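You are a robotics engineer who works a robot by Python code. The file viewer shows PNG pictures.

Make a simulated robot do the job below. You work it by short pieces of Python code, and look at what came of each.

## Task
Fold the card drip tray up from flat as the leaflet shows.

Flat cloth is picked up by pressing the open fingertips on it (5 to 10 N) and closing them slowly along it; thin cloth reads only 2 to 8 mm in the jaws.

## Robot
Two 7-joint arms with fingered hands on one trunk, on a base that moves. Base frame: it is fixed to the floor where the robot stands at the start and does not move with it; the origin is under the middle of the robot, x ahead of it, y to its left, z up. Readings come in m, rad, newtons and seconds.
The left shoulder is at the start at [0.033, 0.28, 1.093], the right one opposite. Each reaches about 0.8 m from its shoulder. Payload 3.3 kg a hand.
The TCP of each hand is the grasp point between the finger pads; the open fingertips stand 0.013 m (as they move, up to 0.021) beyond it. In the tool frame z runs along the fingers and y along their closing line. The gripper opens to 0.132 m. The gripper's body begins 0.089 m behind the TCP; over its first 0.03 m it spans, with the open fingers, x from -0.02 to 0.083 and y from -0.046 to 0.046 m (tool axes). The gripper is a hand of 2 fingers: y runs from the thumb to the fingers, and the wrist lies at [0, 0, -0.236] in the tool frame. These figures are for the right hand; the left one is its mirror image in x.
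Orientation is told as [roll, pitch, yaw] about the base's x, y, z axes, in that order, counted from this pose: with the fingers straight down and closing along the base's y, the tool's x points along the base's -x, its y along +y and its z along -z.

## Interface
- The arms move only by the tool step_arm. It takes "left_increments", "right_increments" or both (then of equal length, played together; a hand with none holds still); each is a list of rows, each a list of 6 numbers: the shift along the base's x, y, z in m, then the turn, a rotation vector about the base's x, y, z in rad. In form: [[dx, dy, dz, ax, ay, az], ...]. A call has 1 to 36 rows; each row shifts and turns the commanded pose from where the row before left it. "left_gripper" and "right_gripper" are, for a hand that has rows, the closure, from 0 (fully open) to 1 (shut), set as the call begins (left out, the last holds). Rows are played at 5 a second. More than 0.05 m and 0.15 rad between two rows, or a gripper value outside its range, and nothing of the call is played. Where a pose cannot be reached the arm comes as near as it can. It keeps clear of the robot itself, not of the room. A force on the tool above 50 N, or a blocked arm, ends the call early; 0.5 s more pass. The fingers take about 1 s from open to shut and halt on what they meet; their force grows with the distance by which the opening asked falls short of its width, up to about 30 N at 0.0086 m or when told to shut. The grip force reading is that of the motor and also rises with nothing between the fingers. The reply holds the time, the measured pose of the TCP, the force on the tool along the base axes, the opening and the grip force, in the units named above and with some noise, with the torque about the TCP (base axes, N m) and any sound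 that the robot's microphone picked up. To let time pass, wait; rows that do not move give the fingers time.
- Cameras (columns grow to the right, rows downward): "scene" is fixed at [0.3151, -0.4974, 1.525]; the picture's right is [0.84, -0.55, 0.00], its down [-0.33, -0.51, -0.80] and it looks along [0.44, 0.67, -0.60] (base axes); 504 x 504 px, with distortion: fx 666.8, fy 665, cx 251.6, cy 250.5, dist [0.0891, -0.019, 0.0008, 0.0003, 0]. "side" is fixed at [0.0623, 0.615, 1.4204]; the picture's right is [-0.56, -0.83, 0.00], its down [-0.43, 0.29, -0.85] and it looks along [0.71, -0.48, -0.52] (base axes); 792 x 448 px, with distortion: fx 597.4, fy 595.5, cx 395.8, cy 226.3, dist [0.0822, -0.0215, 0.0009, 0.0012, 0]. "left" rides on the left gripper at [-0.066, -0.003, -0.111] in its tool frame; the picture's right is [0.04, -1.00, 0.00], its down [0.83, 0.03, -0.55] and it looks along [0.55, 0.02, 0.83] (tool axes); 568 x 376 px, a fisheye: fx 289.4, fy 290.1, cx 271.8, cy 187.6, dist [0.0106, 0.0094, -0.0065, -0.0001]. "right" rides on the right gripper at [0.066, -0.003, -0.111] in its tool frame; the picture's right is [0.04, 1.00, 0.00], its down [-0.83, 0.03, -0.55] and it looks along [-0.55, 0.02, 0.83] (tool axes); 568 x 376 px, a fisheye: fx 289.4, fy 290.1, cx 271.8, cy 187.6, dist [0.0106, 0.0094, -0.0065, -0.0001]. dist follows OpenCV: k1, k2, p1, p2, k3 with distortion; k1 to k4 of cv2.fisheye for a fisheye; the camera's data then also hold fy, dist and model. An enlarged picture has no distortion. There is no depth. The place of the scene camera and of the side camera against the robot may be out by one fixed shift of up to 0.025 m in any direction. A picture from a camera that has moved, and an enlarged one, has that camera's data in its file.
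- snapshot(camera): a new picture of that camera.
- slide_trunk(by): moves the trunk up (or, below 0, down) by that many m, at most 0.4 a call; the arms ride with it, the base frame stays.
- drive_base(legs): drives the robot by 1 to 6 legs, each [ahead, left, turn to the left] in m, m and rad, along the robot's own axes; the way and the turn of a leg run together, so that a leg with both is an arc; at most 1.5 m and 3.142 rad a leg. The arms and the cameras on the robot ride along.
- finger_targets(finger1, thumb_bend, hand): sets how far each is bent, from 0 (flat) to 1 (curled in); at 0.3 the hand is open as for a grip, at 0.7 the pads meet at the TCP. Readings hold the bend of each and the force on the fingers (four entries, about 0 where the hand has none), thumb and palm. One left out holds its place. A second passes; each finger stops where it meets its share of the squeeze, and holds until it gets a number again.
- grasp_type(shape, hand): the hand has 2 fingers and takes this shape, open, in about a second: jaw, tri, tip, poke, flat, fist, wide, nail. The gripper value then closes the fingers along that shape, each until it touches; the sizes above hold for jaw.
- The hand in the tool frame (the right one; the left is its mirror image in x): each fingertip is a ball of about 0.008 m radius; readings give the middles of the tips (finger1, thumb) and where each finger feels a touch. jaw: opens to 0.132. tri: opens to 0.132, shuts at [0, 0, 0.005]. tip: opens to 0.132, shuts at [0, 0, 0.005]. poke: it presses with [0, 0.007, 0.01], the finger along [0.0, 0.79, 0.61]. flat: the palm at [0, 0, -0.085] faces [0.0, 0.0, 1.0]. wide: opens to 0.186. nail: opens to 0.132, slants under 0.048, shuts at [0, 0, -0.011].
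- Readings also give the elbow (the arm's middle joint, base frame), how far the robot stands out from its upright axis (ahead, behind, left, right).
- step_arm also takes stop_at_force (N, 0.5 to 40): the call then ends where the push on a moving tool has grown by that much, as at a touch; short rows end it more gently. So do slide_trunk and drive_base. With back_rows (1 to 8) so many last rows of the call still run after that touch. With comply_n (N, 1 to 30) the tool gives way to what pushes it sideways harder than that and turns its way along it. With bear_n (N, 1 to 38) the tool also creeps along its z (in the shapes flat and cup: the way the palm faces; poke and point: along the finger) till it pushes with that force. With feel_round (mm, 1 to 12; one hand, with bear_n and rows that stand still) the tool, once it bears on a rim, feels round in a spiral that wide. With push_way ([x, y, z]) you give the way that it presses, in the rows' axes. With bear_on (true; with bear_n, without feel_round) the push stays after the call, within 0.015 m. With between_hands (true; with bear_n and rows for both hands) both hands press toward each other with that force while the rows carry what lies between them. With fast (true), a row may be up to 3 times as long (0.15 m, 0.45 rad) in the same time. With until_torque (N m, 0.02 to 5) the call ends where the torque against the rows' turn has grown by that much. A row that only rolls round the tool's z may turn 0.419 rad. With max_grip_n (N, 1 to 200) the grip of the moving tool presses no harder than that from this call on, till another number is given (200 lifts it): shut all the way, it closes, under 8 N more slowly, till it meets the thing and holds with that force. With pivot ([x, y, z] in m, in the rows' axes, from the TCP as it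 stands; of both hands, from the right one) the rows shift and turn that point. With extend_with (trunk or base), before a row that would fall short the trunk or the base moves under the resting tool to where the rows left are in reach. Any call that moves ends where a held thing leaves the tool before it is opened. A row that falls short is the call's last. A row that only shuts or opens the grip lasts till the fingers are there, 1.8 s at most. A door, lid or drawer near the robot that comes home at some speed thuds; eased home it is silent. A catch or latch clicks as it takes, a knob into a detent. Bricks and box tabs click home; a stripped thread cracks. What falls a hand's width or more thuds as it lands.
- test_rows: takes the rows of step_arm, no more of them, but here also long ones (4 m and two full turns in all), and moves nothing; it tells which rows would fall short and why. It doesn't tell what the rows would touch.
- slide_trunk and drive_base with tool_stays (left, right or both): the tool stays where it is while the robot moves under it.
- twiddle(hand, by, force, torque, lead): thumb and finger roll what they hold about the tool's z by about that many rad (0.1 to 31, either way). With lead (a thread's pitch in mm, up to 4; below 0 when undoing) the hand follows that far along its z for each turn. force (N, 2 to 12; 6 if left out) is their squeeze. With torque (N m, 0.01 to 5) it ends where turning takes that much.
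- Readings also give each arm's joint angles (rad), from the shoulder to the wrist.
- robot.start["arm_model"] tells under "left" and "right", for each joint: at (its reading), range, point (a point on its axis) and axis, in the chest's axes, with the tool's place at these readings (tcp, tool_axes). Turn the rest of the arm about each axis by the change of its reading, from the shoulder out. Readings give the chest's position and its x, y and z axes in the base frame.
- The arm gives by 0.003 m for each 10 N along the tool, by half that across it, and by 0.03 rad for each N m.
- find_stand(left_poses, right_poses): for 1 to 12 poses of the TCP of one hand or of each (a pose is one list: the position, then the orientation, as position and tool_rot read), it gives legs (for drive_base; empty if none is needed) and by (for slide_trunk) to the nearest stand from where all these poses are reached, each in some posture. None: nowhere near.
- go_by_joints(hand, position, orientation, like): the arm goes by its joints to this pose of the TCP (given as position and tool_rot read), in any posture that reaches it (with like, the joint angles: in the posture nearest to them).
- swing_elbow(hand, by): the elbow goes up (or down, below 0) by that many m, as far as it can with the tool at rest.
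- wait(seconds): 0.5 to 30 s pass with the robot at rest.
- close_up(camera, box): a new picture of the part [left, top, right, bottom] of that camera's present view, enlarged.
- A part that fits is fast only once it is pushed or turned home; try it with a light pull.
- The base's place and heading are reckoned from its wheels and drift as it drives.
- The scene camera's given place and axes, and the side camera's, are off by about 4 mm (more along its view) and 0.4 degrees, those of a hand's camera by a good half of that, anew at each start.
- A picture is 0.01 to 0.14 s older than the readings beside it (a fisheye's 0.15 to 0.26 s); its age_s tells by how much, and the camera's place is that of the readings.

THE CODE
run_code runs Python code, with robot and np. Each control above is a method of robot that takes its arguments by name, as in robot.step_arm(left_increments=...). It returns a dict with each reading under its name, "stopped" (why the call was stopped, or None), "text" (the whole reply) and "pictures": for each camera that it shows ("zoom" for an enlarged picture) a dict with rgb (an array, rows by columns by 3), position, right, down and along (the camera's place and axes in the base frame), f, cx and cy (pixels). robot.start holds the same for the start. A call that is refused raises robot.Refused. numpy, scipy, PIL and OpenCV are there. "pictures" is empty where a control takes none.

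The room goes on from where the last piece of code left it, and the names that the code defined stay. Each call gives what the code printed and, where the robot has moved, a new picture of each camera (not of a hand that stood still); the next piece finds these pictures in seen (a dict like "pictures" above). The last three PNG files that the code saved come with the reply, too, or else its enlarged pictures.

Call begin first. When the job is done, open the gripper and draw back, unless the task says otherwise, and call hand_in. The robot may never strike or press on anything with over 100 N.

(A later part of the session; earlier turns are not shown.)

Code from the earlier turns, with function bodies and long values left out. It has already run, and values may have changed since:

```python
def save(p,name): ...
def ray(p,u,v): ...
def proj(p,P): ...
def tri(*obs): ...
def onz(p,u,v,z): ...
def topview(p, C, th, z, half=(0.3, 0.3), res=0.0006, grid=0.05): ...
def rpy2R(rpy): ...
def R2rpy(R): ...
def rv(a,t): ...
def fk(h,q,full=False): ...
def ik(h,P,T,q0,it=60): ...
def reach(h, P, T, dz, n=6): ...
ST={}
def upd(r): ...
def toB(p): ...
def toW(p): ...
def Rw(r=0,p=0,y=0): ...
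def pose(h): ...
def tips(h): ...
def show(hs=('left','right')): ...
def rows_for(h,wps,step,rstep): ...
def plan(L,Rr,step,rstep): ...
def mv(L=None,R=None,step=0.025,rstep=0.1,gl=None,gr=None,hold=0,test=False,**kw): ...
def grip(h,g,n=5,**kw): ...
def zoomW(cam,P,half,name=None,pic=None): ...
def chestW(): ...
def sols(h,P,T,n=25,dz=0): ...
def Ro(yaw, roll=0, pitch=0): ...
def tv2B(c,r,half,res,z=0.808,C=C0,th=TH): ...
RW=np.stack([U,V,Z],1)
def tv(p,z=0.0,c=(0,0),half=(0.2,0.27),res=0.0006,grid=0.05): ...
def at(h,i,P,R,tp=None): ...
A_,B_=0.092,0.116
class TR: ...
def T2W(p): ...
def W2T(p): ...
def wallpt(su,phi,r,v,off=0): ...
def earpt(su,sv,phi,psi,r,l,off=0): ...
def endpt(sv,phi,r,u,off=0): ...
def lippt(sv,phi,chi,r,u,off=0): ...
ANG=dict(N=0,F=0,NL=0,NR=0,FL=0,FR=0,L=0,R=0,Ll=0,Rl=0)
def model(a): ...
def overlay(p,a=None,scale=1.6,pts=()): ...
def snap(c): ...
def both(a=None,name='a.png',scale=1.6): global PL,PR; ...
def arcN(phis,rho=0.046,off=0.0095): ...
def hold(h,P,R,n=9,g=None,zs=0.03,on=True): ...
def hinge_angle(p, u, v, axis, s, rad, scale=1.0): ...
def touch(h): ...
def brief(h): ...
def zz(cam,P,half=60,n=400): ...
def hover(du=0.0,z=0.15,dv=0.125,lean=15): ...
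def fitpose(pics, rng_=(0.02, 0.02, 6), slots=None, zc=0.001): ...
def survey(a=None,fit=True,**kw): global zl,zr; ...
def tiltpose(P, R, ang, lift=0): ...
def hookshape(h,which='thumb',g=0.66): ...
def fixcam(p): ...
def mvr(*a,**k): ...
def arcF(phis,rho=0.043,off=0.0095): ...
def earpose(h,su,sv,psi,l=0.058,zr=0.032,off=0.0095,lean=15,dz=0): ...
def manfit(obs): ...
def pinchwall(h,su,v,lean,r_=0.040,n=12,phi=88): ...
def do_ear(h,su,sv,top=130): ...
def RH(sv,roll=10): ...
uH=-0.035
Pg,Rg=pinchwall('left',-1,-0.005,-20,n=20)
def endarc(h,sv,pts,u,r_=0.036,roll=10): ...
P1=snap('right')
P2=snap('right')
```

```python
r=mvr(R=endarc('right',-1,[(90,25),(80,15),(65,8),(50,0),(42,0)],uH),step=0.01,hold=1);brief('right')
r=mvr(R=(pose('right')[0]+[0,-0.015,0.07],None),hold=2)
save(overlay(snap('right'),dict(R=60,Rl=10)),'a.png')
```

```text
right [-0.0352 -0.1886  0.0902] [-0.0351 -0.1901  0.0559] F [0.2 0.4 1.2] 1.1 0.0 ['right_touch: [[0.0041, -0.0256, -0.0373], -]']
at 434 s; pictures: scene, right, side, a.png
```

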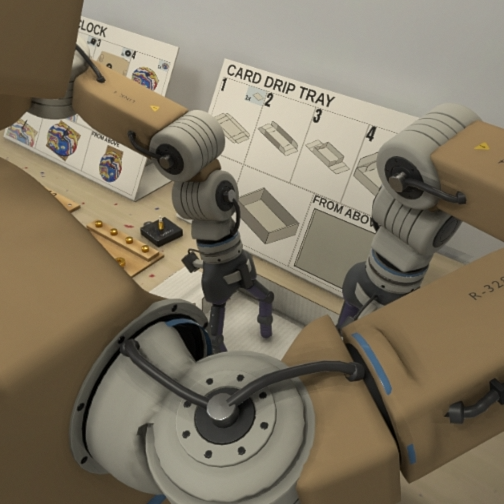

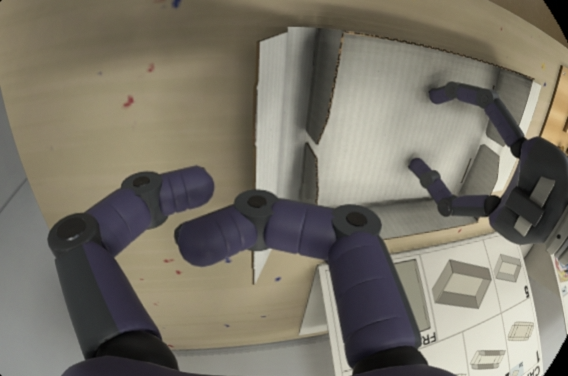

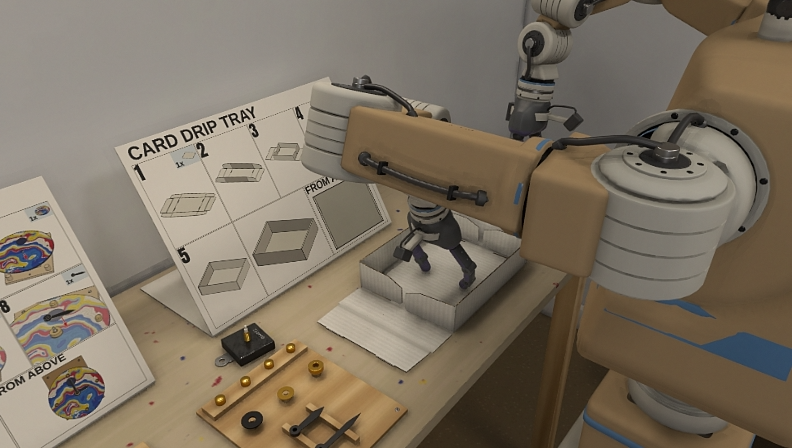

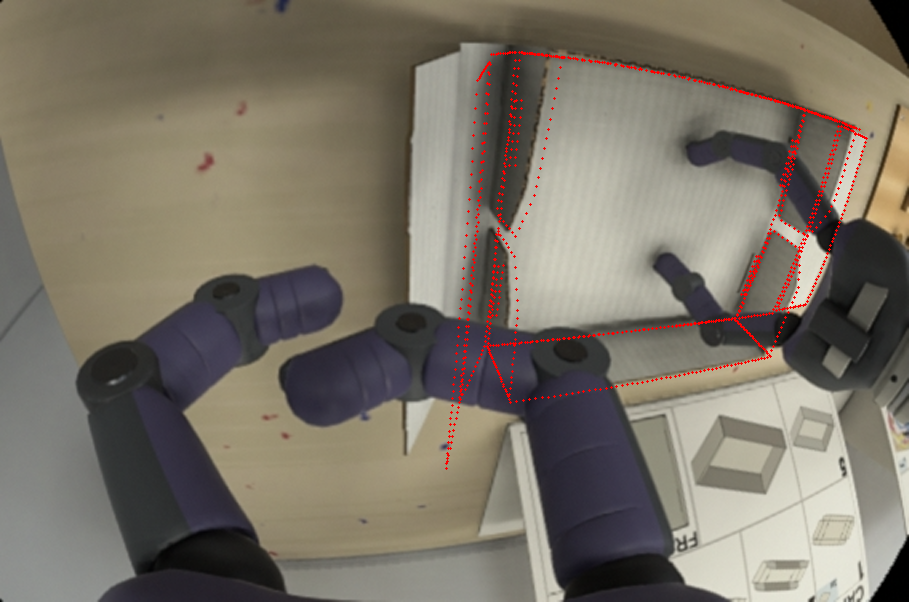

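```python
ANG.update(R=50,Rl=5)
r=mv(L=(pose('left')[0]+[0,0,0.08],None),step=0.015)
r=mv(L=(T2W([-0.035,0.20,0.11]),RH(1)),R=(T2W([-0.06,-0.10,0.17]),Ro(90,18)),rstep=0.14)
hookshape('left','thumb');upd(robot.grasp_type(shape='jaw',hand='right'));grip('right',0.7,n=8)
print(mv(L=[at('left',1,T2W([uH,0.243,0.016]),RH(1)),at('left',1,T2W([uH,0.214,0.016]),RH(1)),at('left',1,T2W([uH,0.10,0.09]),RH(1))],test=True))
r=mv(R=(T2W([-0.093,0.0,0.16]),None))
Pg,Rg=pinchwall('right',-1,0.005,18,n=20)
r=mv(R=(Pg+[0.003,0,0.044],Rg),step=0.006,hold=2);brief('right')
r=mv(L=at('left',1,T2W([uH,0.244,0.05]),RH(1)),hold=1)
save(overlay(snap('left')),'a.png')
```

```text
[[0.0005, -0.0217, -0.0441], [-0.0001, -0.0305, -0.0107]] [1.0, 0.4]
every row is in reach
left fingertips at the last pose, as now bent (base frame): [[0.655, 0.163, 0.945], [0.654, 0.166, 0.911]]
right [-0.1012  0.005   0.035 ] [-0.0877  0.0054  0.036 ] F [-0.   0.1  0.1] 17.1 17.1 ['right_touch: [[-0.0004, 0.0005, 0.0044], [0.0004, -0.0013, 0.0043]]'] 
right [-0.0969  0.0049  0.081 ] [-0.0834  0.0053  0.082 ] F [-0.1 -0.3  0.1] 17.1 17.2 ['right_touch: [[-0.0002, 0.0012, 0.0052], [0.0, -0.0009, 0.0029]]']
at 464 s; pictures: scene, right, left, side, a.png
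```

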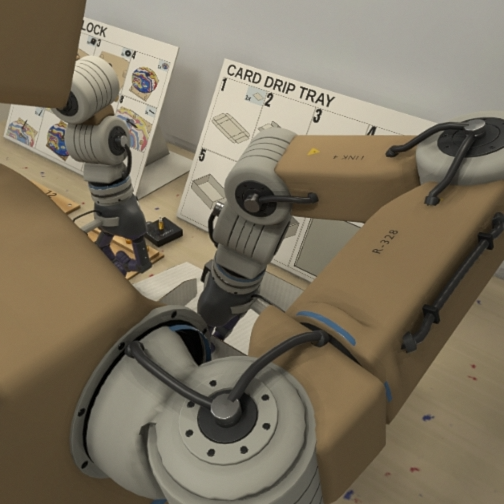

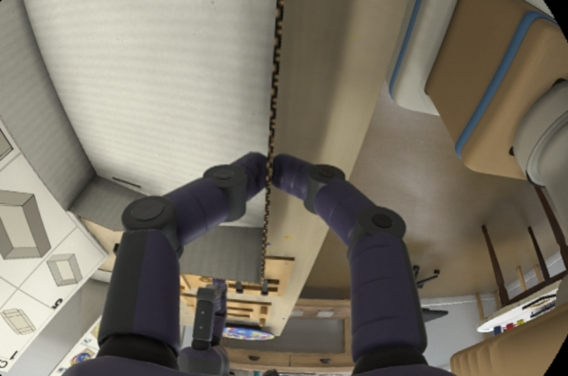

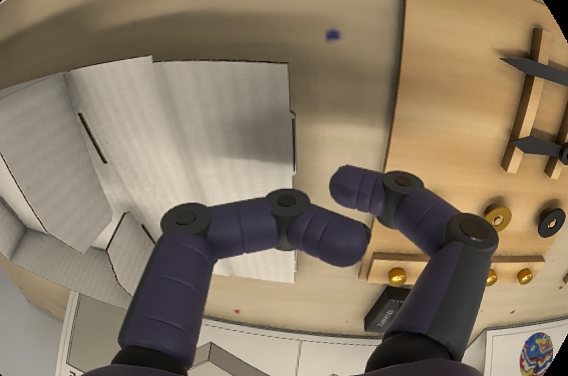

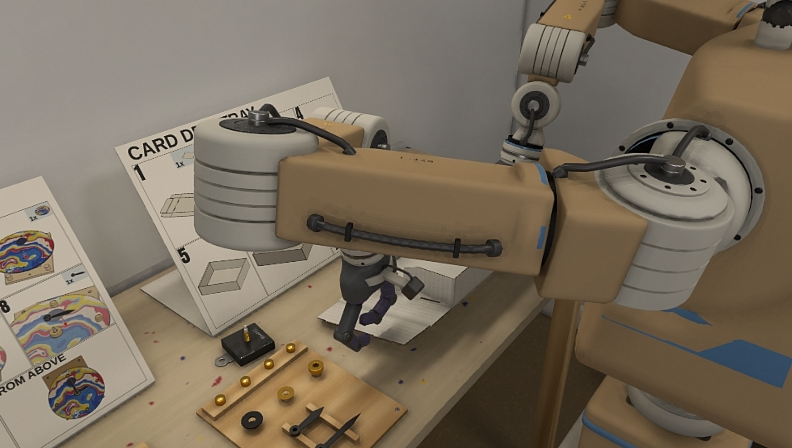

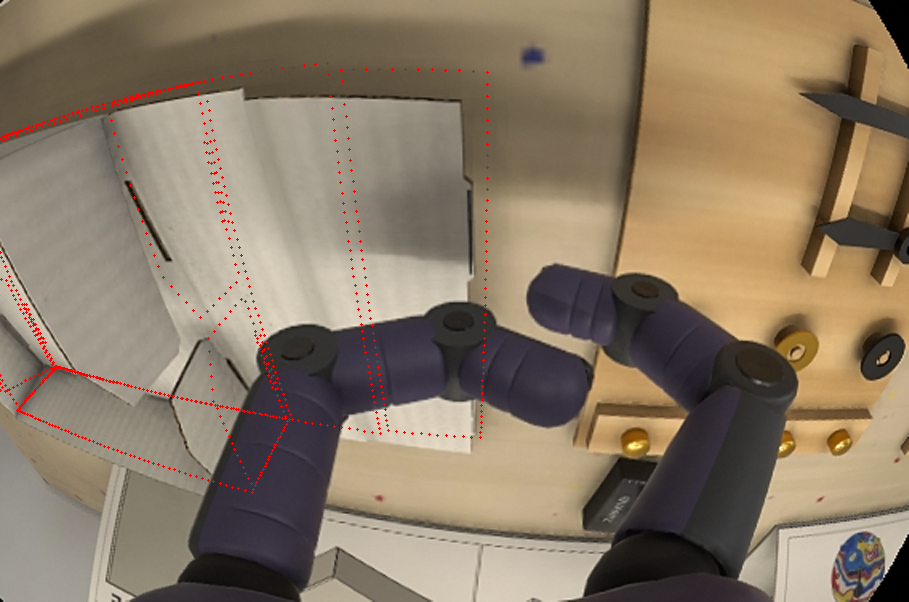

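```python
r=mv(L=at('left',1,T2W([uH,0.239,0.017]),RH(1)),step=0.005,stop_at_force=2);brief('left')
r=mvr(L=at('left',1,T2W([uH,0.211,0.017]),RH(1)),step=0.004,hold=2);brief('left')
P1=snap('left')
r=mvr(R=(Pg+[0.0,0,0.002],Rg),step=0.005,hold=2);brief('left');brief('right')
P2=snap('left')
save(np.vstack([overlay(P1),overlay(P2,dict(L=12))]),'a.png')
```

```text
left [-0.0323  0.2326  0.0511] [-0.033   0.2355  0.0167] F [-0.5 -0.   0.4] 0.1 0.0 [] 
left [-0.0343  0.2083  0.0518] [-0.035   0.2112  0.0174] F [-0.1 -0.1  0.2] 0.1 0.0 [] 
left [-0.0344  0.2084  0.0515] [-0.0351  0.2112  0.0171] F [ 0.   0.1 -0.6] 0.1 0.4 ['left_touch: [-, [0.0, -0.035, -0.022]]'] 
right [-0.1008  0.0054  0.0369] [-0.0877  0.0067  0.0388] F [0.4 0.1 0.6] 17.6 17.6 ['right_touch: [[0.0003, 0.0021, 0.0037], [0.0, 0.0001, 0.0044]]']
at 470 s; pictures: scene, right, left, side, a.png
```

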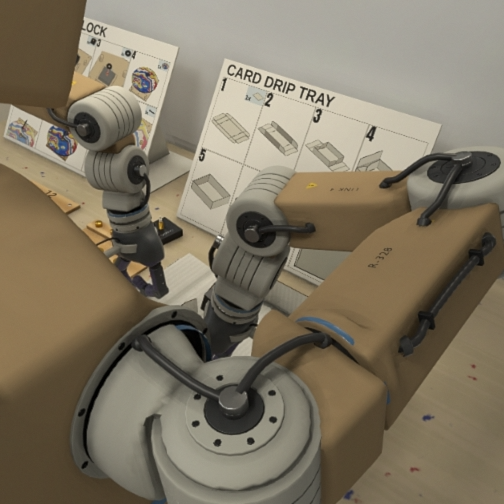

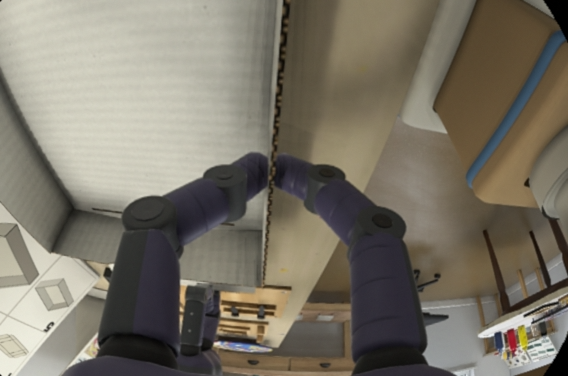

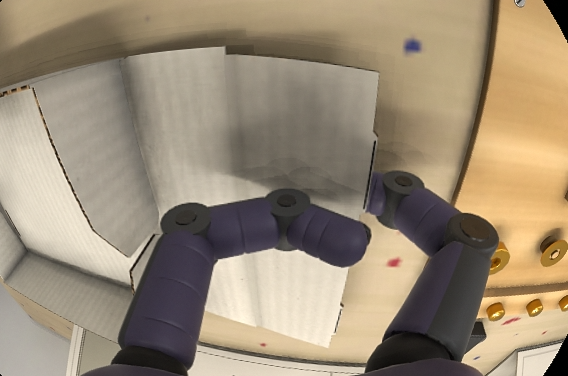

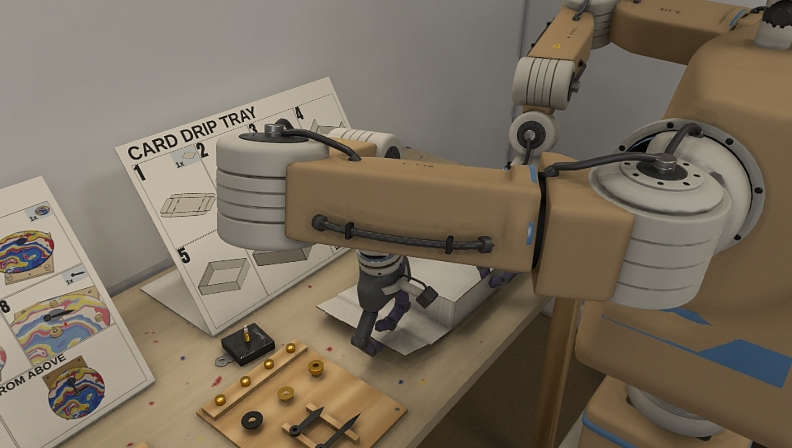

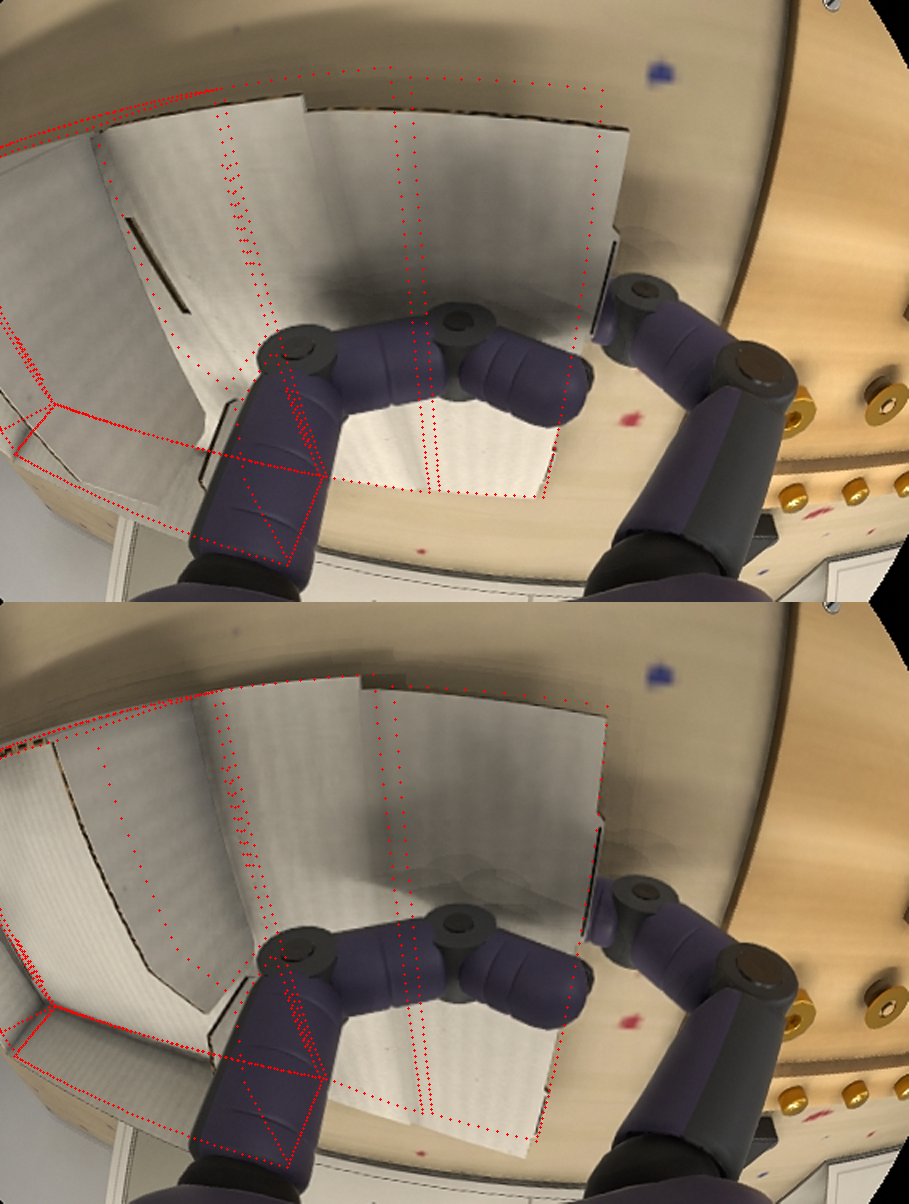

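```python
grip('right',0.55,n=8)
r=mvr(R=(pose('right')[0]+[0,0,0.045],None),step=0.015)
r=mvr(R=(T2W([-0.012,-0.01,0.085]),Ro(90,16)))
hold('right',T2W([-0.012,-0.01,0]),Ro(90,16),n=10);brief('left');brief('right')
r=mvr(L=endarc('left',1,[(18,14),(24,18),(30,22),(40,24),(50,25)],uH),step=0.006,hold=2);brief('right');brief('left')
both(dict(L=50,Ll=22))
```

```text
left [-0.0344  0.2082  0.0515] [-0.0351  0.211   0.0171] F [-0.2  0.3 -0.5] 0.1 0.5 ['left_touch: [-, [-0.0004, -0.0313, -0.0201]]'] 
right [-0.0493 -0.0092  0.0119] [ 0.028  -0.0101  0.0113] F [-0.4 -1.8  8.4] 6.3 2.8 ['right_touch: [[0.005, 0.0388, 0.0148], [0.0047, -0.0418, 0.013]]'] 
right [-0.049  -0.0092  0.0122] [ 0.0283 -0.0101  0.0112] F [-0.4 -1.1 10.1] 7.8 2.1 ['right_touch: [[0.0052, 0.0389, 0.0134], [0.0049, -0.0433, 0.014]]'] 
left [-0.0339  0.167   0.1114] [-0.0349  0.1707  0.0774] F [-0.2  0.8 -0.5] 0.0 0.8 ['left_touch: [-, [-0.0003, -0.0241, -0.0133]]']
at 484 s; pictures: scene, right, left, side, a.png
```

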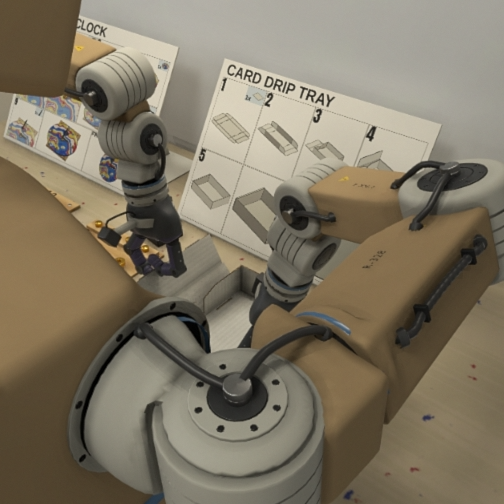

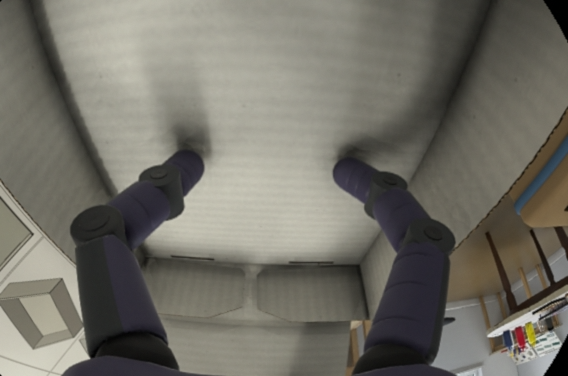

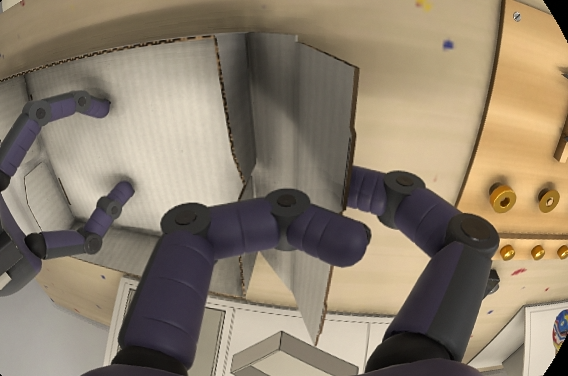

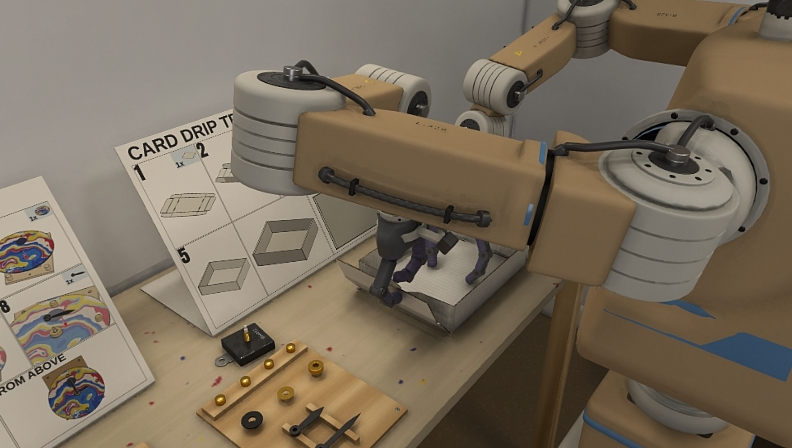

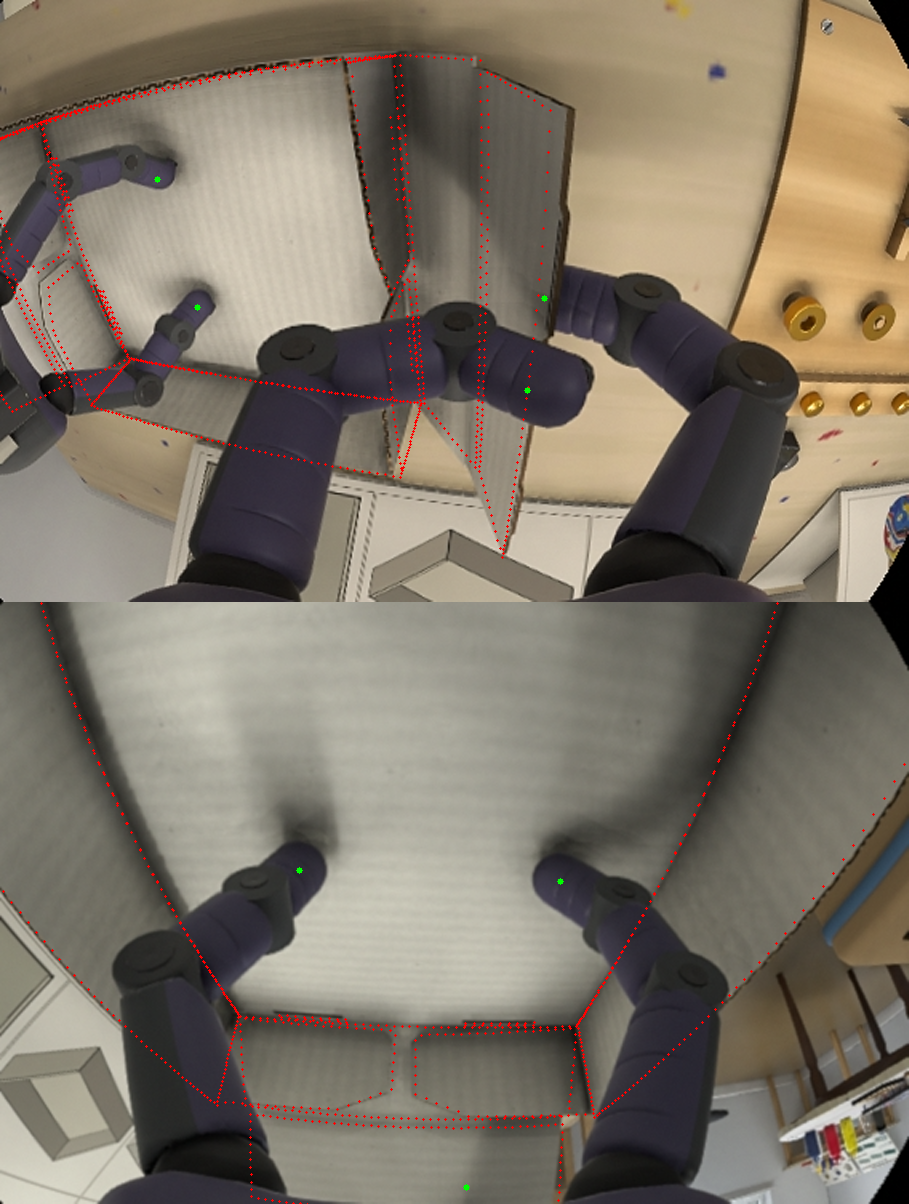

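```python
r=mvr(L=endarc('left',1,[(60,25),(70,25),(80,25),(90,25),(90,35),(90,48)],uH),step=0.006,hold=4);brief('left');brief('right')
P1=snap('left')
r=mvr(L=endarc('left',1,[(90,25),(80,15),(65,8)],uH)+[at('left',1,T2W([uH,0.185,0.078]),RH(1)),at('left',1,T2W([uH,0.215,0.078]),RH(1)),at('left',1,T2W([uH,0.225,0.12]),RH(1))],step=0.01,hold=2);brief('left')
P2=snap('left')
save(np.vstack([overlay(P1,dict(L=90,Ll=48)),overlay(P2,dict(L=52,Ll=8))]),'a.png')
```

```text
left [-0.0339  0.0925  0.1245] [-0.0346  0.0964  0.0905] F [0.4 2.1 1.2] 0.0 2.4 ['left_touch: [-, [-0.0053, -0.0292, -0.0025]]'] 
right [-0.0493 -0.0092  0.0122] [ 0.028  -0.01    0.0111] F [-0.4 -2.6  9.4] 8.5 0.2 ['right_touch: [[0.0049, 0.0381, 0.0135], -]'] 
left [-0.0348  0.2204  0.1522] [-0.0353  0.2235  0.1182] F [ 0.1 -0.2  0.6] 0.1 0.0 []
at 492 s; pictures: scene, left, side, a.png
```

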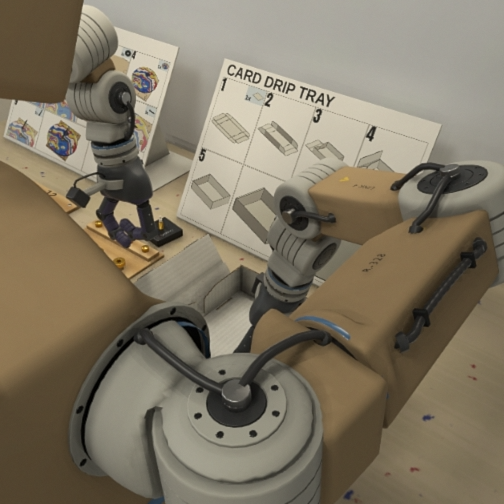

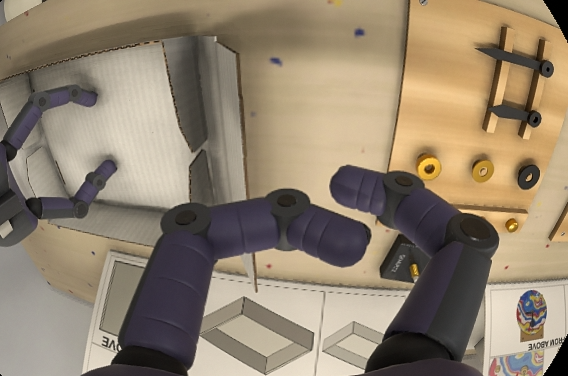

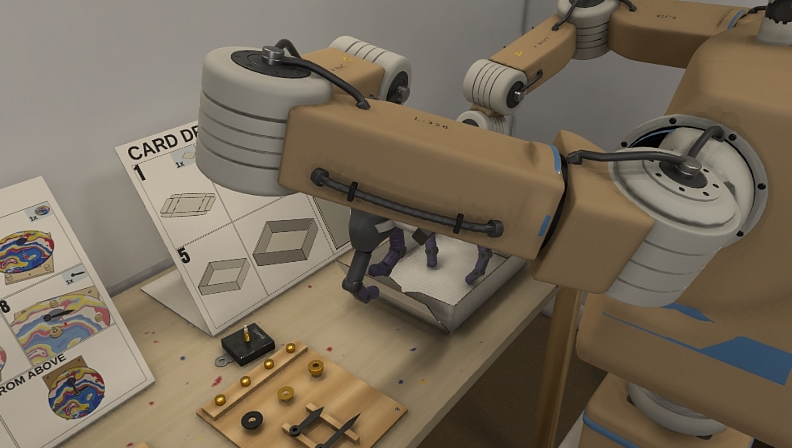

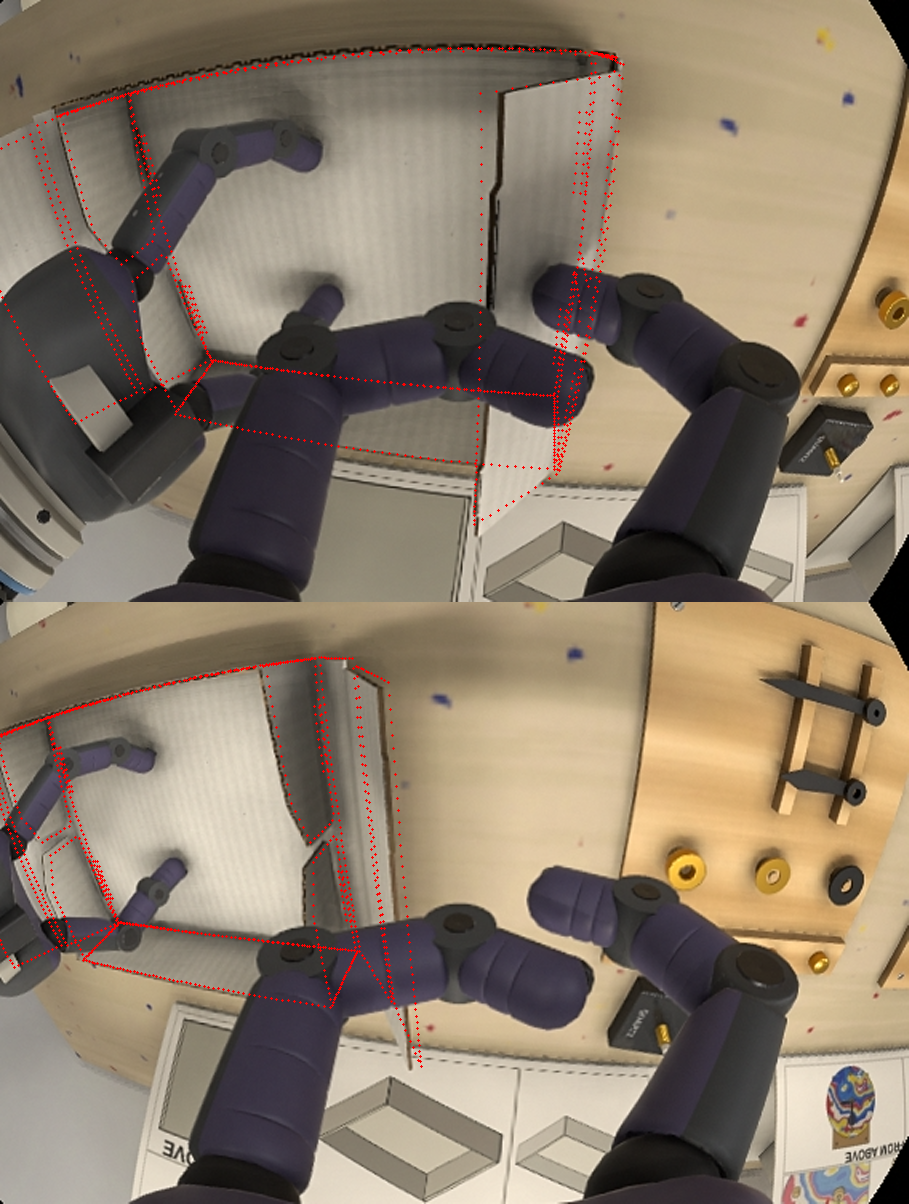

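```python
ANG.update(L=53,Ll=10)
r=mv(R=(pose('right')[0]+[0,0,0.015],None),step=0.008)
r=mv(R=(T2W([0.0,-0.012,0.03]),Ro(90+TR.yaw,16,0.3)),hold=1)
grip('right',0.04,n=8)
hold('right',T2W([0.0,-0.012,0]),Ro(90+TR.yaw,16,0.3),n=12,zs=0.025);brief('right')
upd(robot.grasp_type(shape='jaw',hand='left'));upd(robot.wait(seconds=1));grip('left',0.66,n=10);print(ST['left_fingertips'],ST['left_opening'])
def sz(sv,p): return np.array([B_-sv*p[1],p[2]])
def from_sz(sv,s,z,u=0): return T2W([u,sv*(B_-s),z])
def f1pose(h,sv,f,c,al,r_=0.035,off=0.0105,ds=0):
    p=sz(sv,lippt(sv,f,c,r_,0,off))
    return at(h,0,from_sz(sv,p[0]+ds,p[1]),RH(sv,al))
def phaseA(h,sv):
    return [f1pose(h,sv,f,c,al,r_) for f,c,al,r_ in((55,10,42,.037),(65,18,42,.037),(75,22,42,.037),(85,25,42,.037),(90,32,41,.037),(90,45,40,.036),(90,60,38,.035),(90,72,36,.034))]
pre=[f1pose('left',1,53,10,42,.037,ds=-0.025)]
pre=[(pre[0][0]+[0,0,0.05],pre[0][1])]+pre
print(mv(L=pre+phaseA('left',1)+[(from_sz(1,0.003,0.035),RH(1,0))],step=0.045,rstep=0.14,test=True))
r=mv(L=pre,step=0.012,hold=2);brief('left')
both()
```

```text
right [-0.0694 -0.0094  0.0081] [ 0.0741 -0.0097  0.0085] F [-0.8 -2.1 10.2] 5.8 9.3 ['right_touch: [[0.0046, 0.0778, 0.0107], [0.0046, -0.0783, 0.0121]]'] 
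[[-0.0001, 0.0298, 0.0049], [0.0001, -0.0302, 0.0036]] 0.0454
every row is in reach
left fingertips at the last pose, as now bent (base frame): [[0.693, 0.161, 0.851], [0.675, 0.218, 0.852]]
left [0.0013 0.2035 0.0753] [0.0013 0.249  0.0361] F [ 0.3  0.3 -0.1] 0.1 0.1 []
at 509 s; pictures: scene, right, left, side, a.png
```

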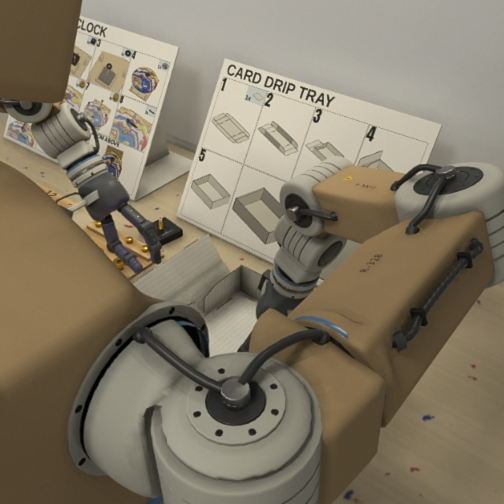

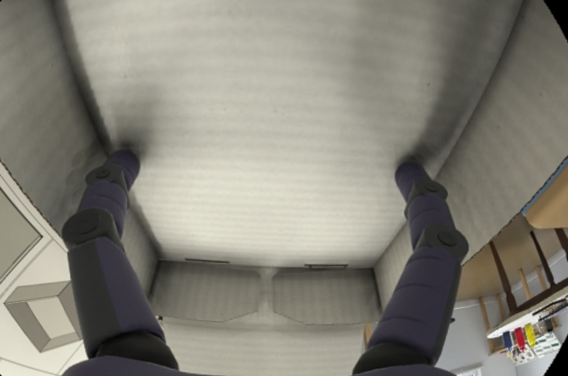

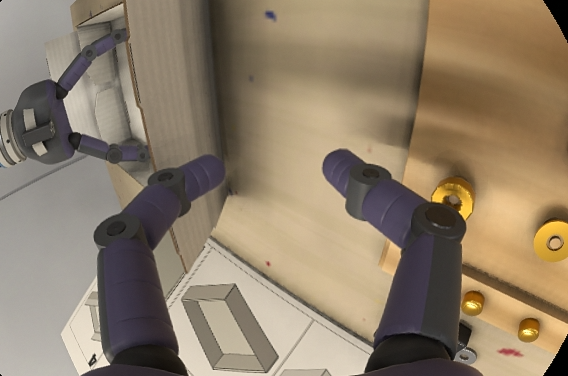

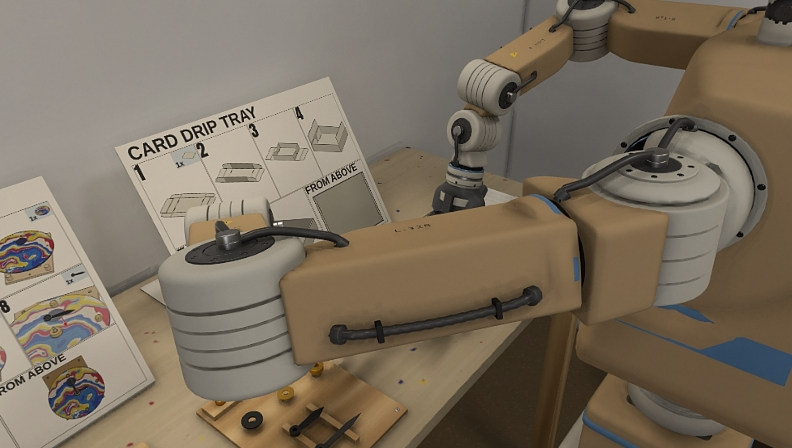

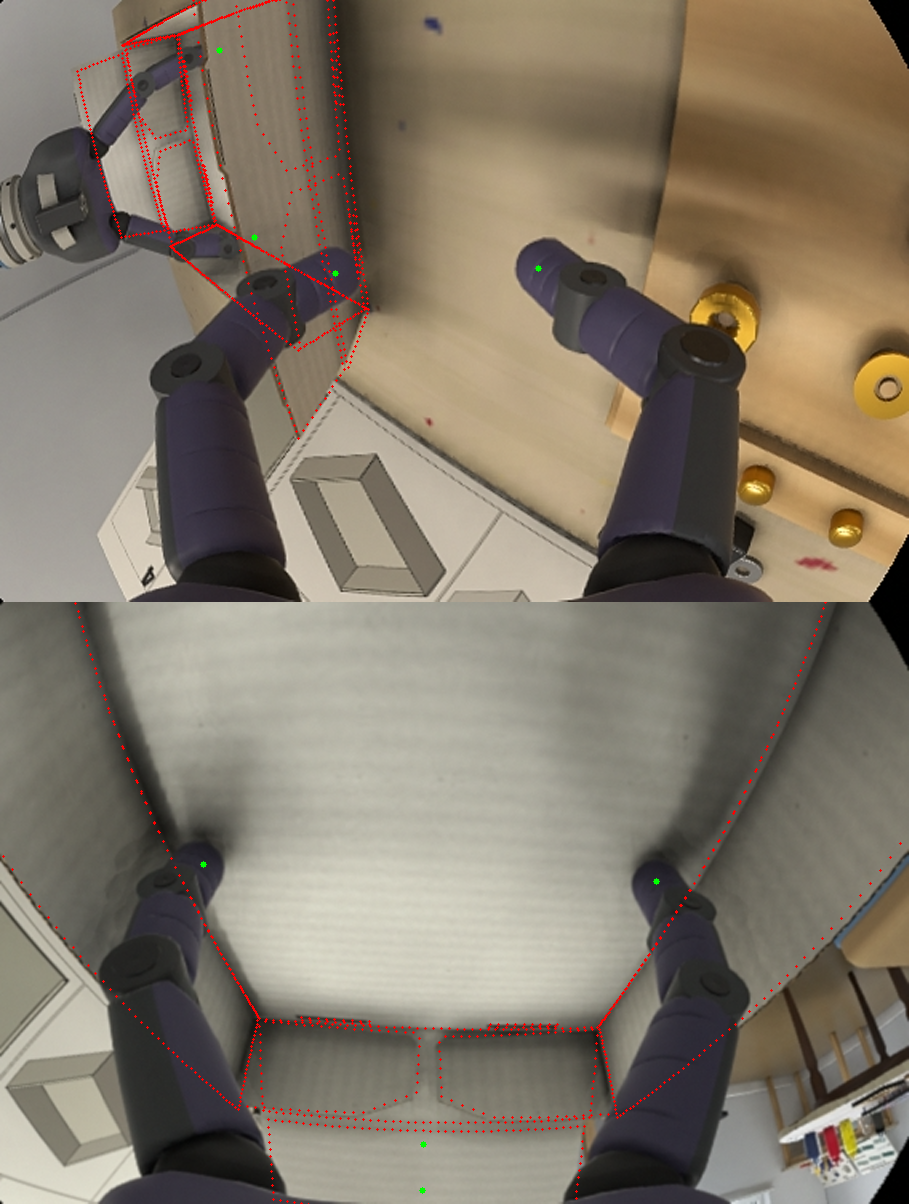

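```python
def b2(h,sv):
    m=[l for l in ST['text'].split('\n') if l.startswith(h+'_touch') or 'sound' in l or 'heard' in l or 'click' in l]
    F=ST.get(h+'_mean force') if (h+'_mean force') in ST['text'] else ST[h+'_wrist_force']
    print(h,*[sz(sv,W2T(t)) for t in tips(h)],'F',(RW.T@np.array(F)).round(1),ST[h+'_finger forces'][0],ST[h+'_finger forces'][4],m,ST['stopped'] or '')
A=phaseA('left',1)
r=mvr(L=A[:4],step=0.006,hold=2);b2('left',1)
P1=snap('left')
r=mvr(L=A[4:6],step=0.005,hold=2);b2('left',1)
r=mvr(L=A[6:],step=0.004,hold=2);b2('left',1);brief('right')
P2=snap('left')
save(np.vstack([overlay(P1,dict(L=85,Ll=25)),overlay(P2,dict(L=90,Ll=72))]),'a.png')
```

```text
left [0.0002 0.0968] [-0.0454  0.0578] F [-0.3  0.4 -0.4] 0.3 0.0 ['left_touch: [[0.0002, 0.0348, 0.0109], -]'] 
left [0.0183 0.0932] [-0.0283  0.0553] F [0.5 1.4 1. ] 1.8 0.0 ['left_touch: [[-0.0006, 0.03, 0.0134], -]'] 
left [0.0345 0.0774] [-0.0166  0.0432] F [-0.1  1.   1.6] 2.0 0.1 ['left_touch: [[0.0002, 0.0315, 0.0141], -]'] 
right [-0.0701 -0.0086  0.0081] [ 0.0732 -0.0099  0.0085] F [-0.3 -1.7 10.8] 4.3 5.9 ['right_touch: [[0.0053, 0.0773, 0.0112], [0.0039, -0.079, 0.0115]]']
at 516 s; pictures: scene, left, side, a.png
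```

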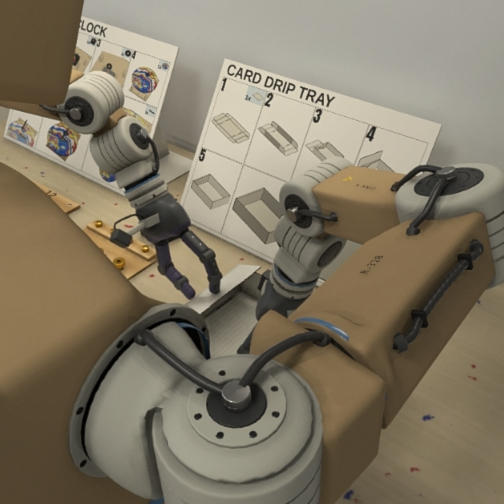

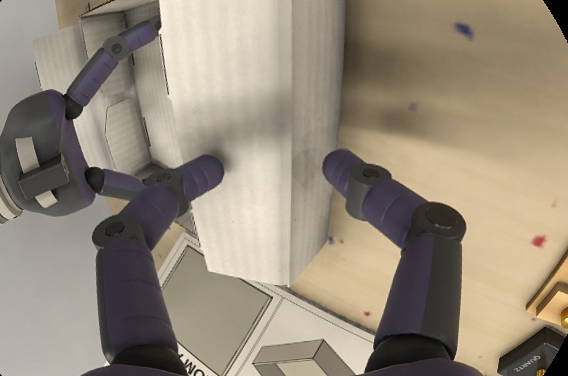

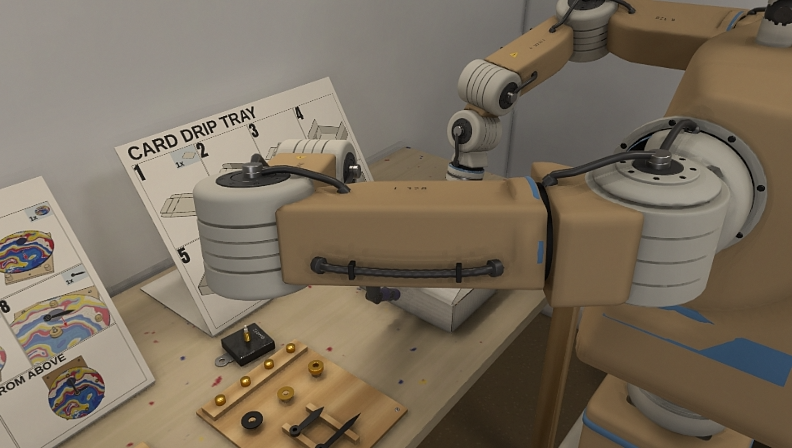

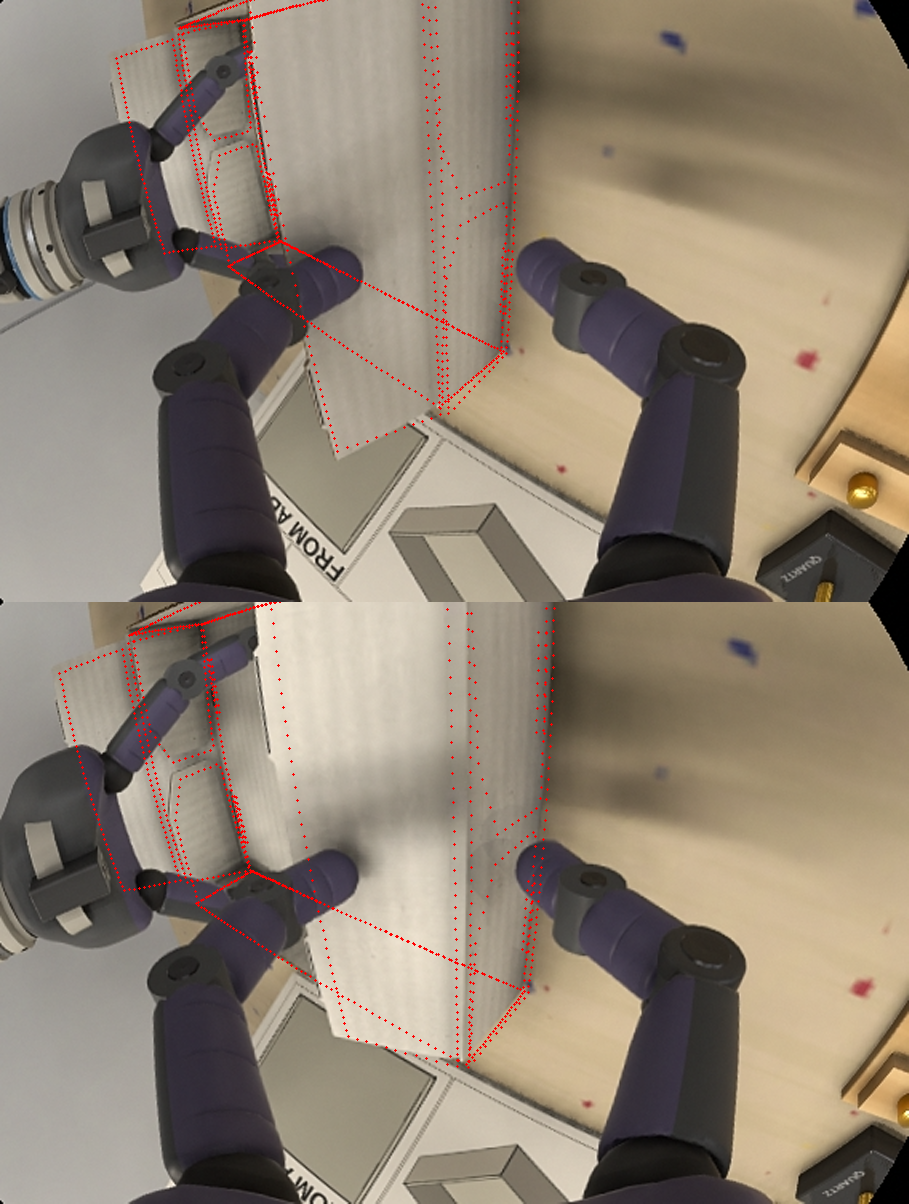

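```python
def pinchpose(h,sv,c,r_,d,st=-0.0100,off=0.0100):
    F=sz(sv,lippt(sv,90,c,r_,0,off));ds=F[0]-st
    dz=np.sqrt(max(d*d-ds*ds,0));al=np.degrees(np.arctan2(dz,ds));T=np.array([st,F[1]-dz])
    M=(F+T)/2;R=RH(sv,al)
    return (from_sz(sv,*M)-R@np.array([0,0,0.0044]),R),(0.148-d)/0.132-0.007,al,F,T
PB=[(82,.034,.060),(92,.034,.060),(104,.034,.056),(116,.033,.052),(128,.032,.047),(141,.031,.042),(154,.030,.037),(166,.028,.032),(176,.026,.027)]
for c,r_,d in PB:
    p,g,al,F,T=pinchpose('left',1,c,r_,d);print(c,round(g,3),round(al,1),F,T)
last=[0.060]
def doB(h,sv,steps,**kw):
    k='L' if h=='left' else 'R';gk='gl' if h=='left' else 'gr'
    for c,r_,d in steps:
        p,g,al,F,T=pinchpose(h,sv,c,r_,d,**kw)
        a={k:p}
        if abs(d-last[0])>1e-4:a[gk]=g
        last[0]=d
        mvr(**a,step=0.004,rstep=0.05,hold=2);print(c,end=' ');b2(h,sv)
        if max(ST[h+'_finger forces'])>9: print('force high');return False
    return True
doB('left',1,PB[:4]);brief('right')
both(dict(L=90,Ll=116))
```

```text
82 0.66 40.6 [0.0356 0.0719] [-0.01    0.0329]
92 0.66 37.0 [0.0379 0.0658] [-0.01    0.0297]
104 0.69 28.2 [0.0393 0.0581] [-0.01    0.0316]
116 0.72 21.8 [0.0383 0.0507] [-0.01    0.0314]
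128 0.758 12.6 [0.0359 0.0439] [-0.01    0.0336]
141 0.796 1.0 [0.032  0.0374] [-0.01    0.0366]
154 0.834 0.0 [0.027 0.032] [-0.01   0.032]
166 0.872 10.7 [0.0214 0.0294] [-0.01    0.0234]
176 0.91 7.2 [0.0168 0.0284] [-0.01   0.025]
82 left [0.035  0.0708] [-0.0118  0.0333] F [0.2 1.  1.5] 1.8 0.0 ['left_touch: [[0.0029, 0.03, 0.0145], -]'] 
92 left [0.0409 0.065 ] [-0.0089  0.0292] F [0.1 0.3 1.9] 1.4 0.1 ['left_touch: [[0.0028, 0.0305, 0.0142], -]'] 
104 left [0.042  0.0581] [-0.0091  0.0305] F [0.2 0.7 1.7] 1.7 0.0 ['left_touch: [[0.0022, 0.0293, 0.0133], -]'] 
116 left [0.0405 0.0493] [-0.0106  0.0295] F [-0.2  0.1  1.6] 1.6 0.1 ['left_touch: [[0.0005, 0.0249, 0.0133], -]'] 
right [-0.0679 -0.0099  0.0089] [ 0.0722 -0.0099  0.0089] F [-1.3 -0.3 12.6] 6.4 6.5 ['right_touch: [[0.0045, 0.0759, 0.0136], [0.0053, -0.0775, 0.0129]]']
at 522 s; pictures: scene, left, side, a.png
```

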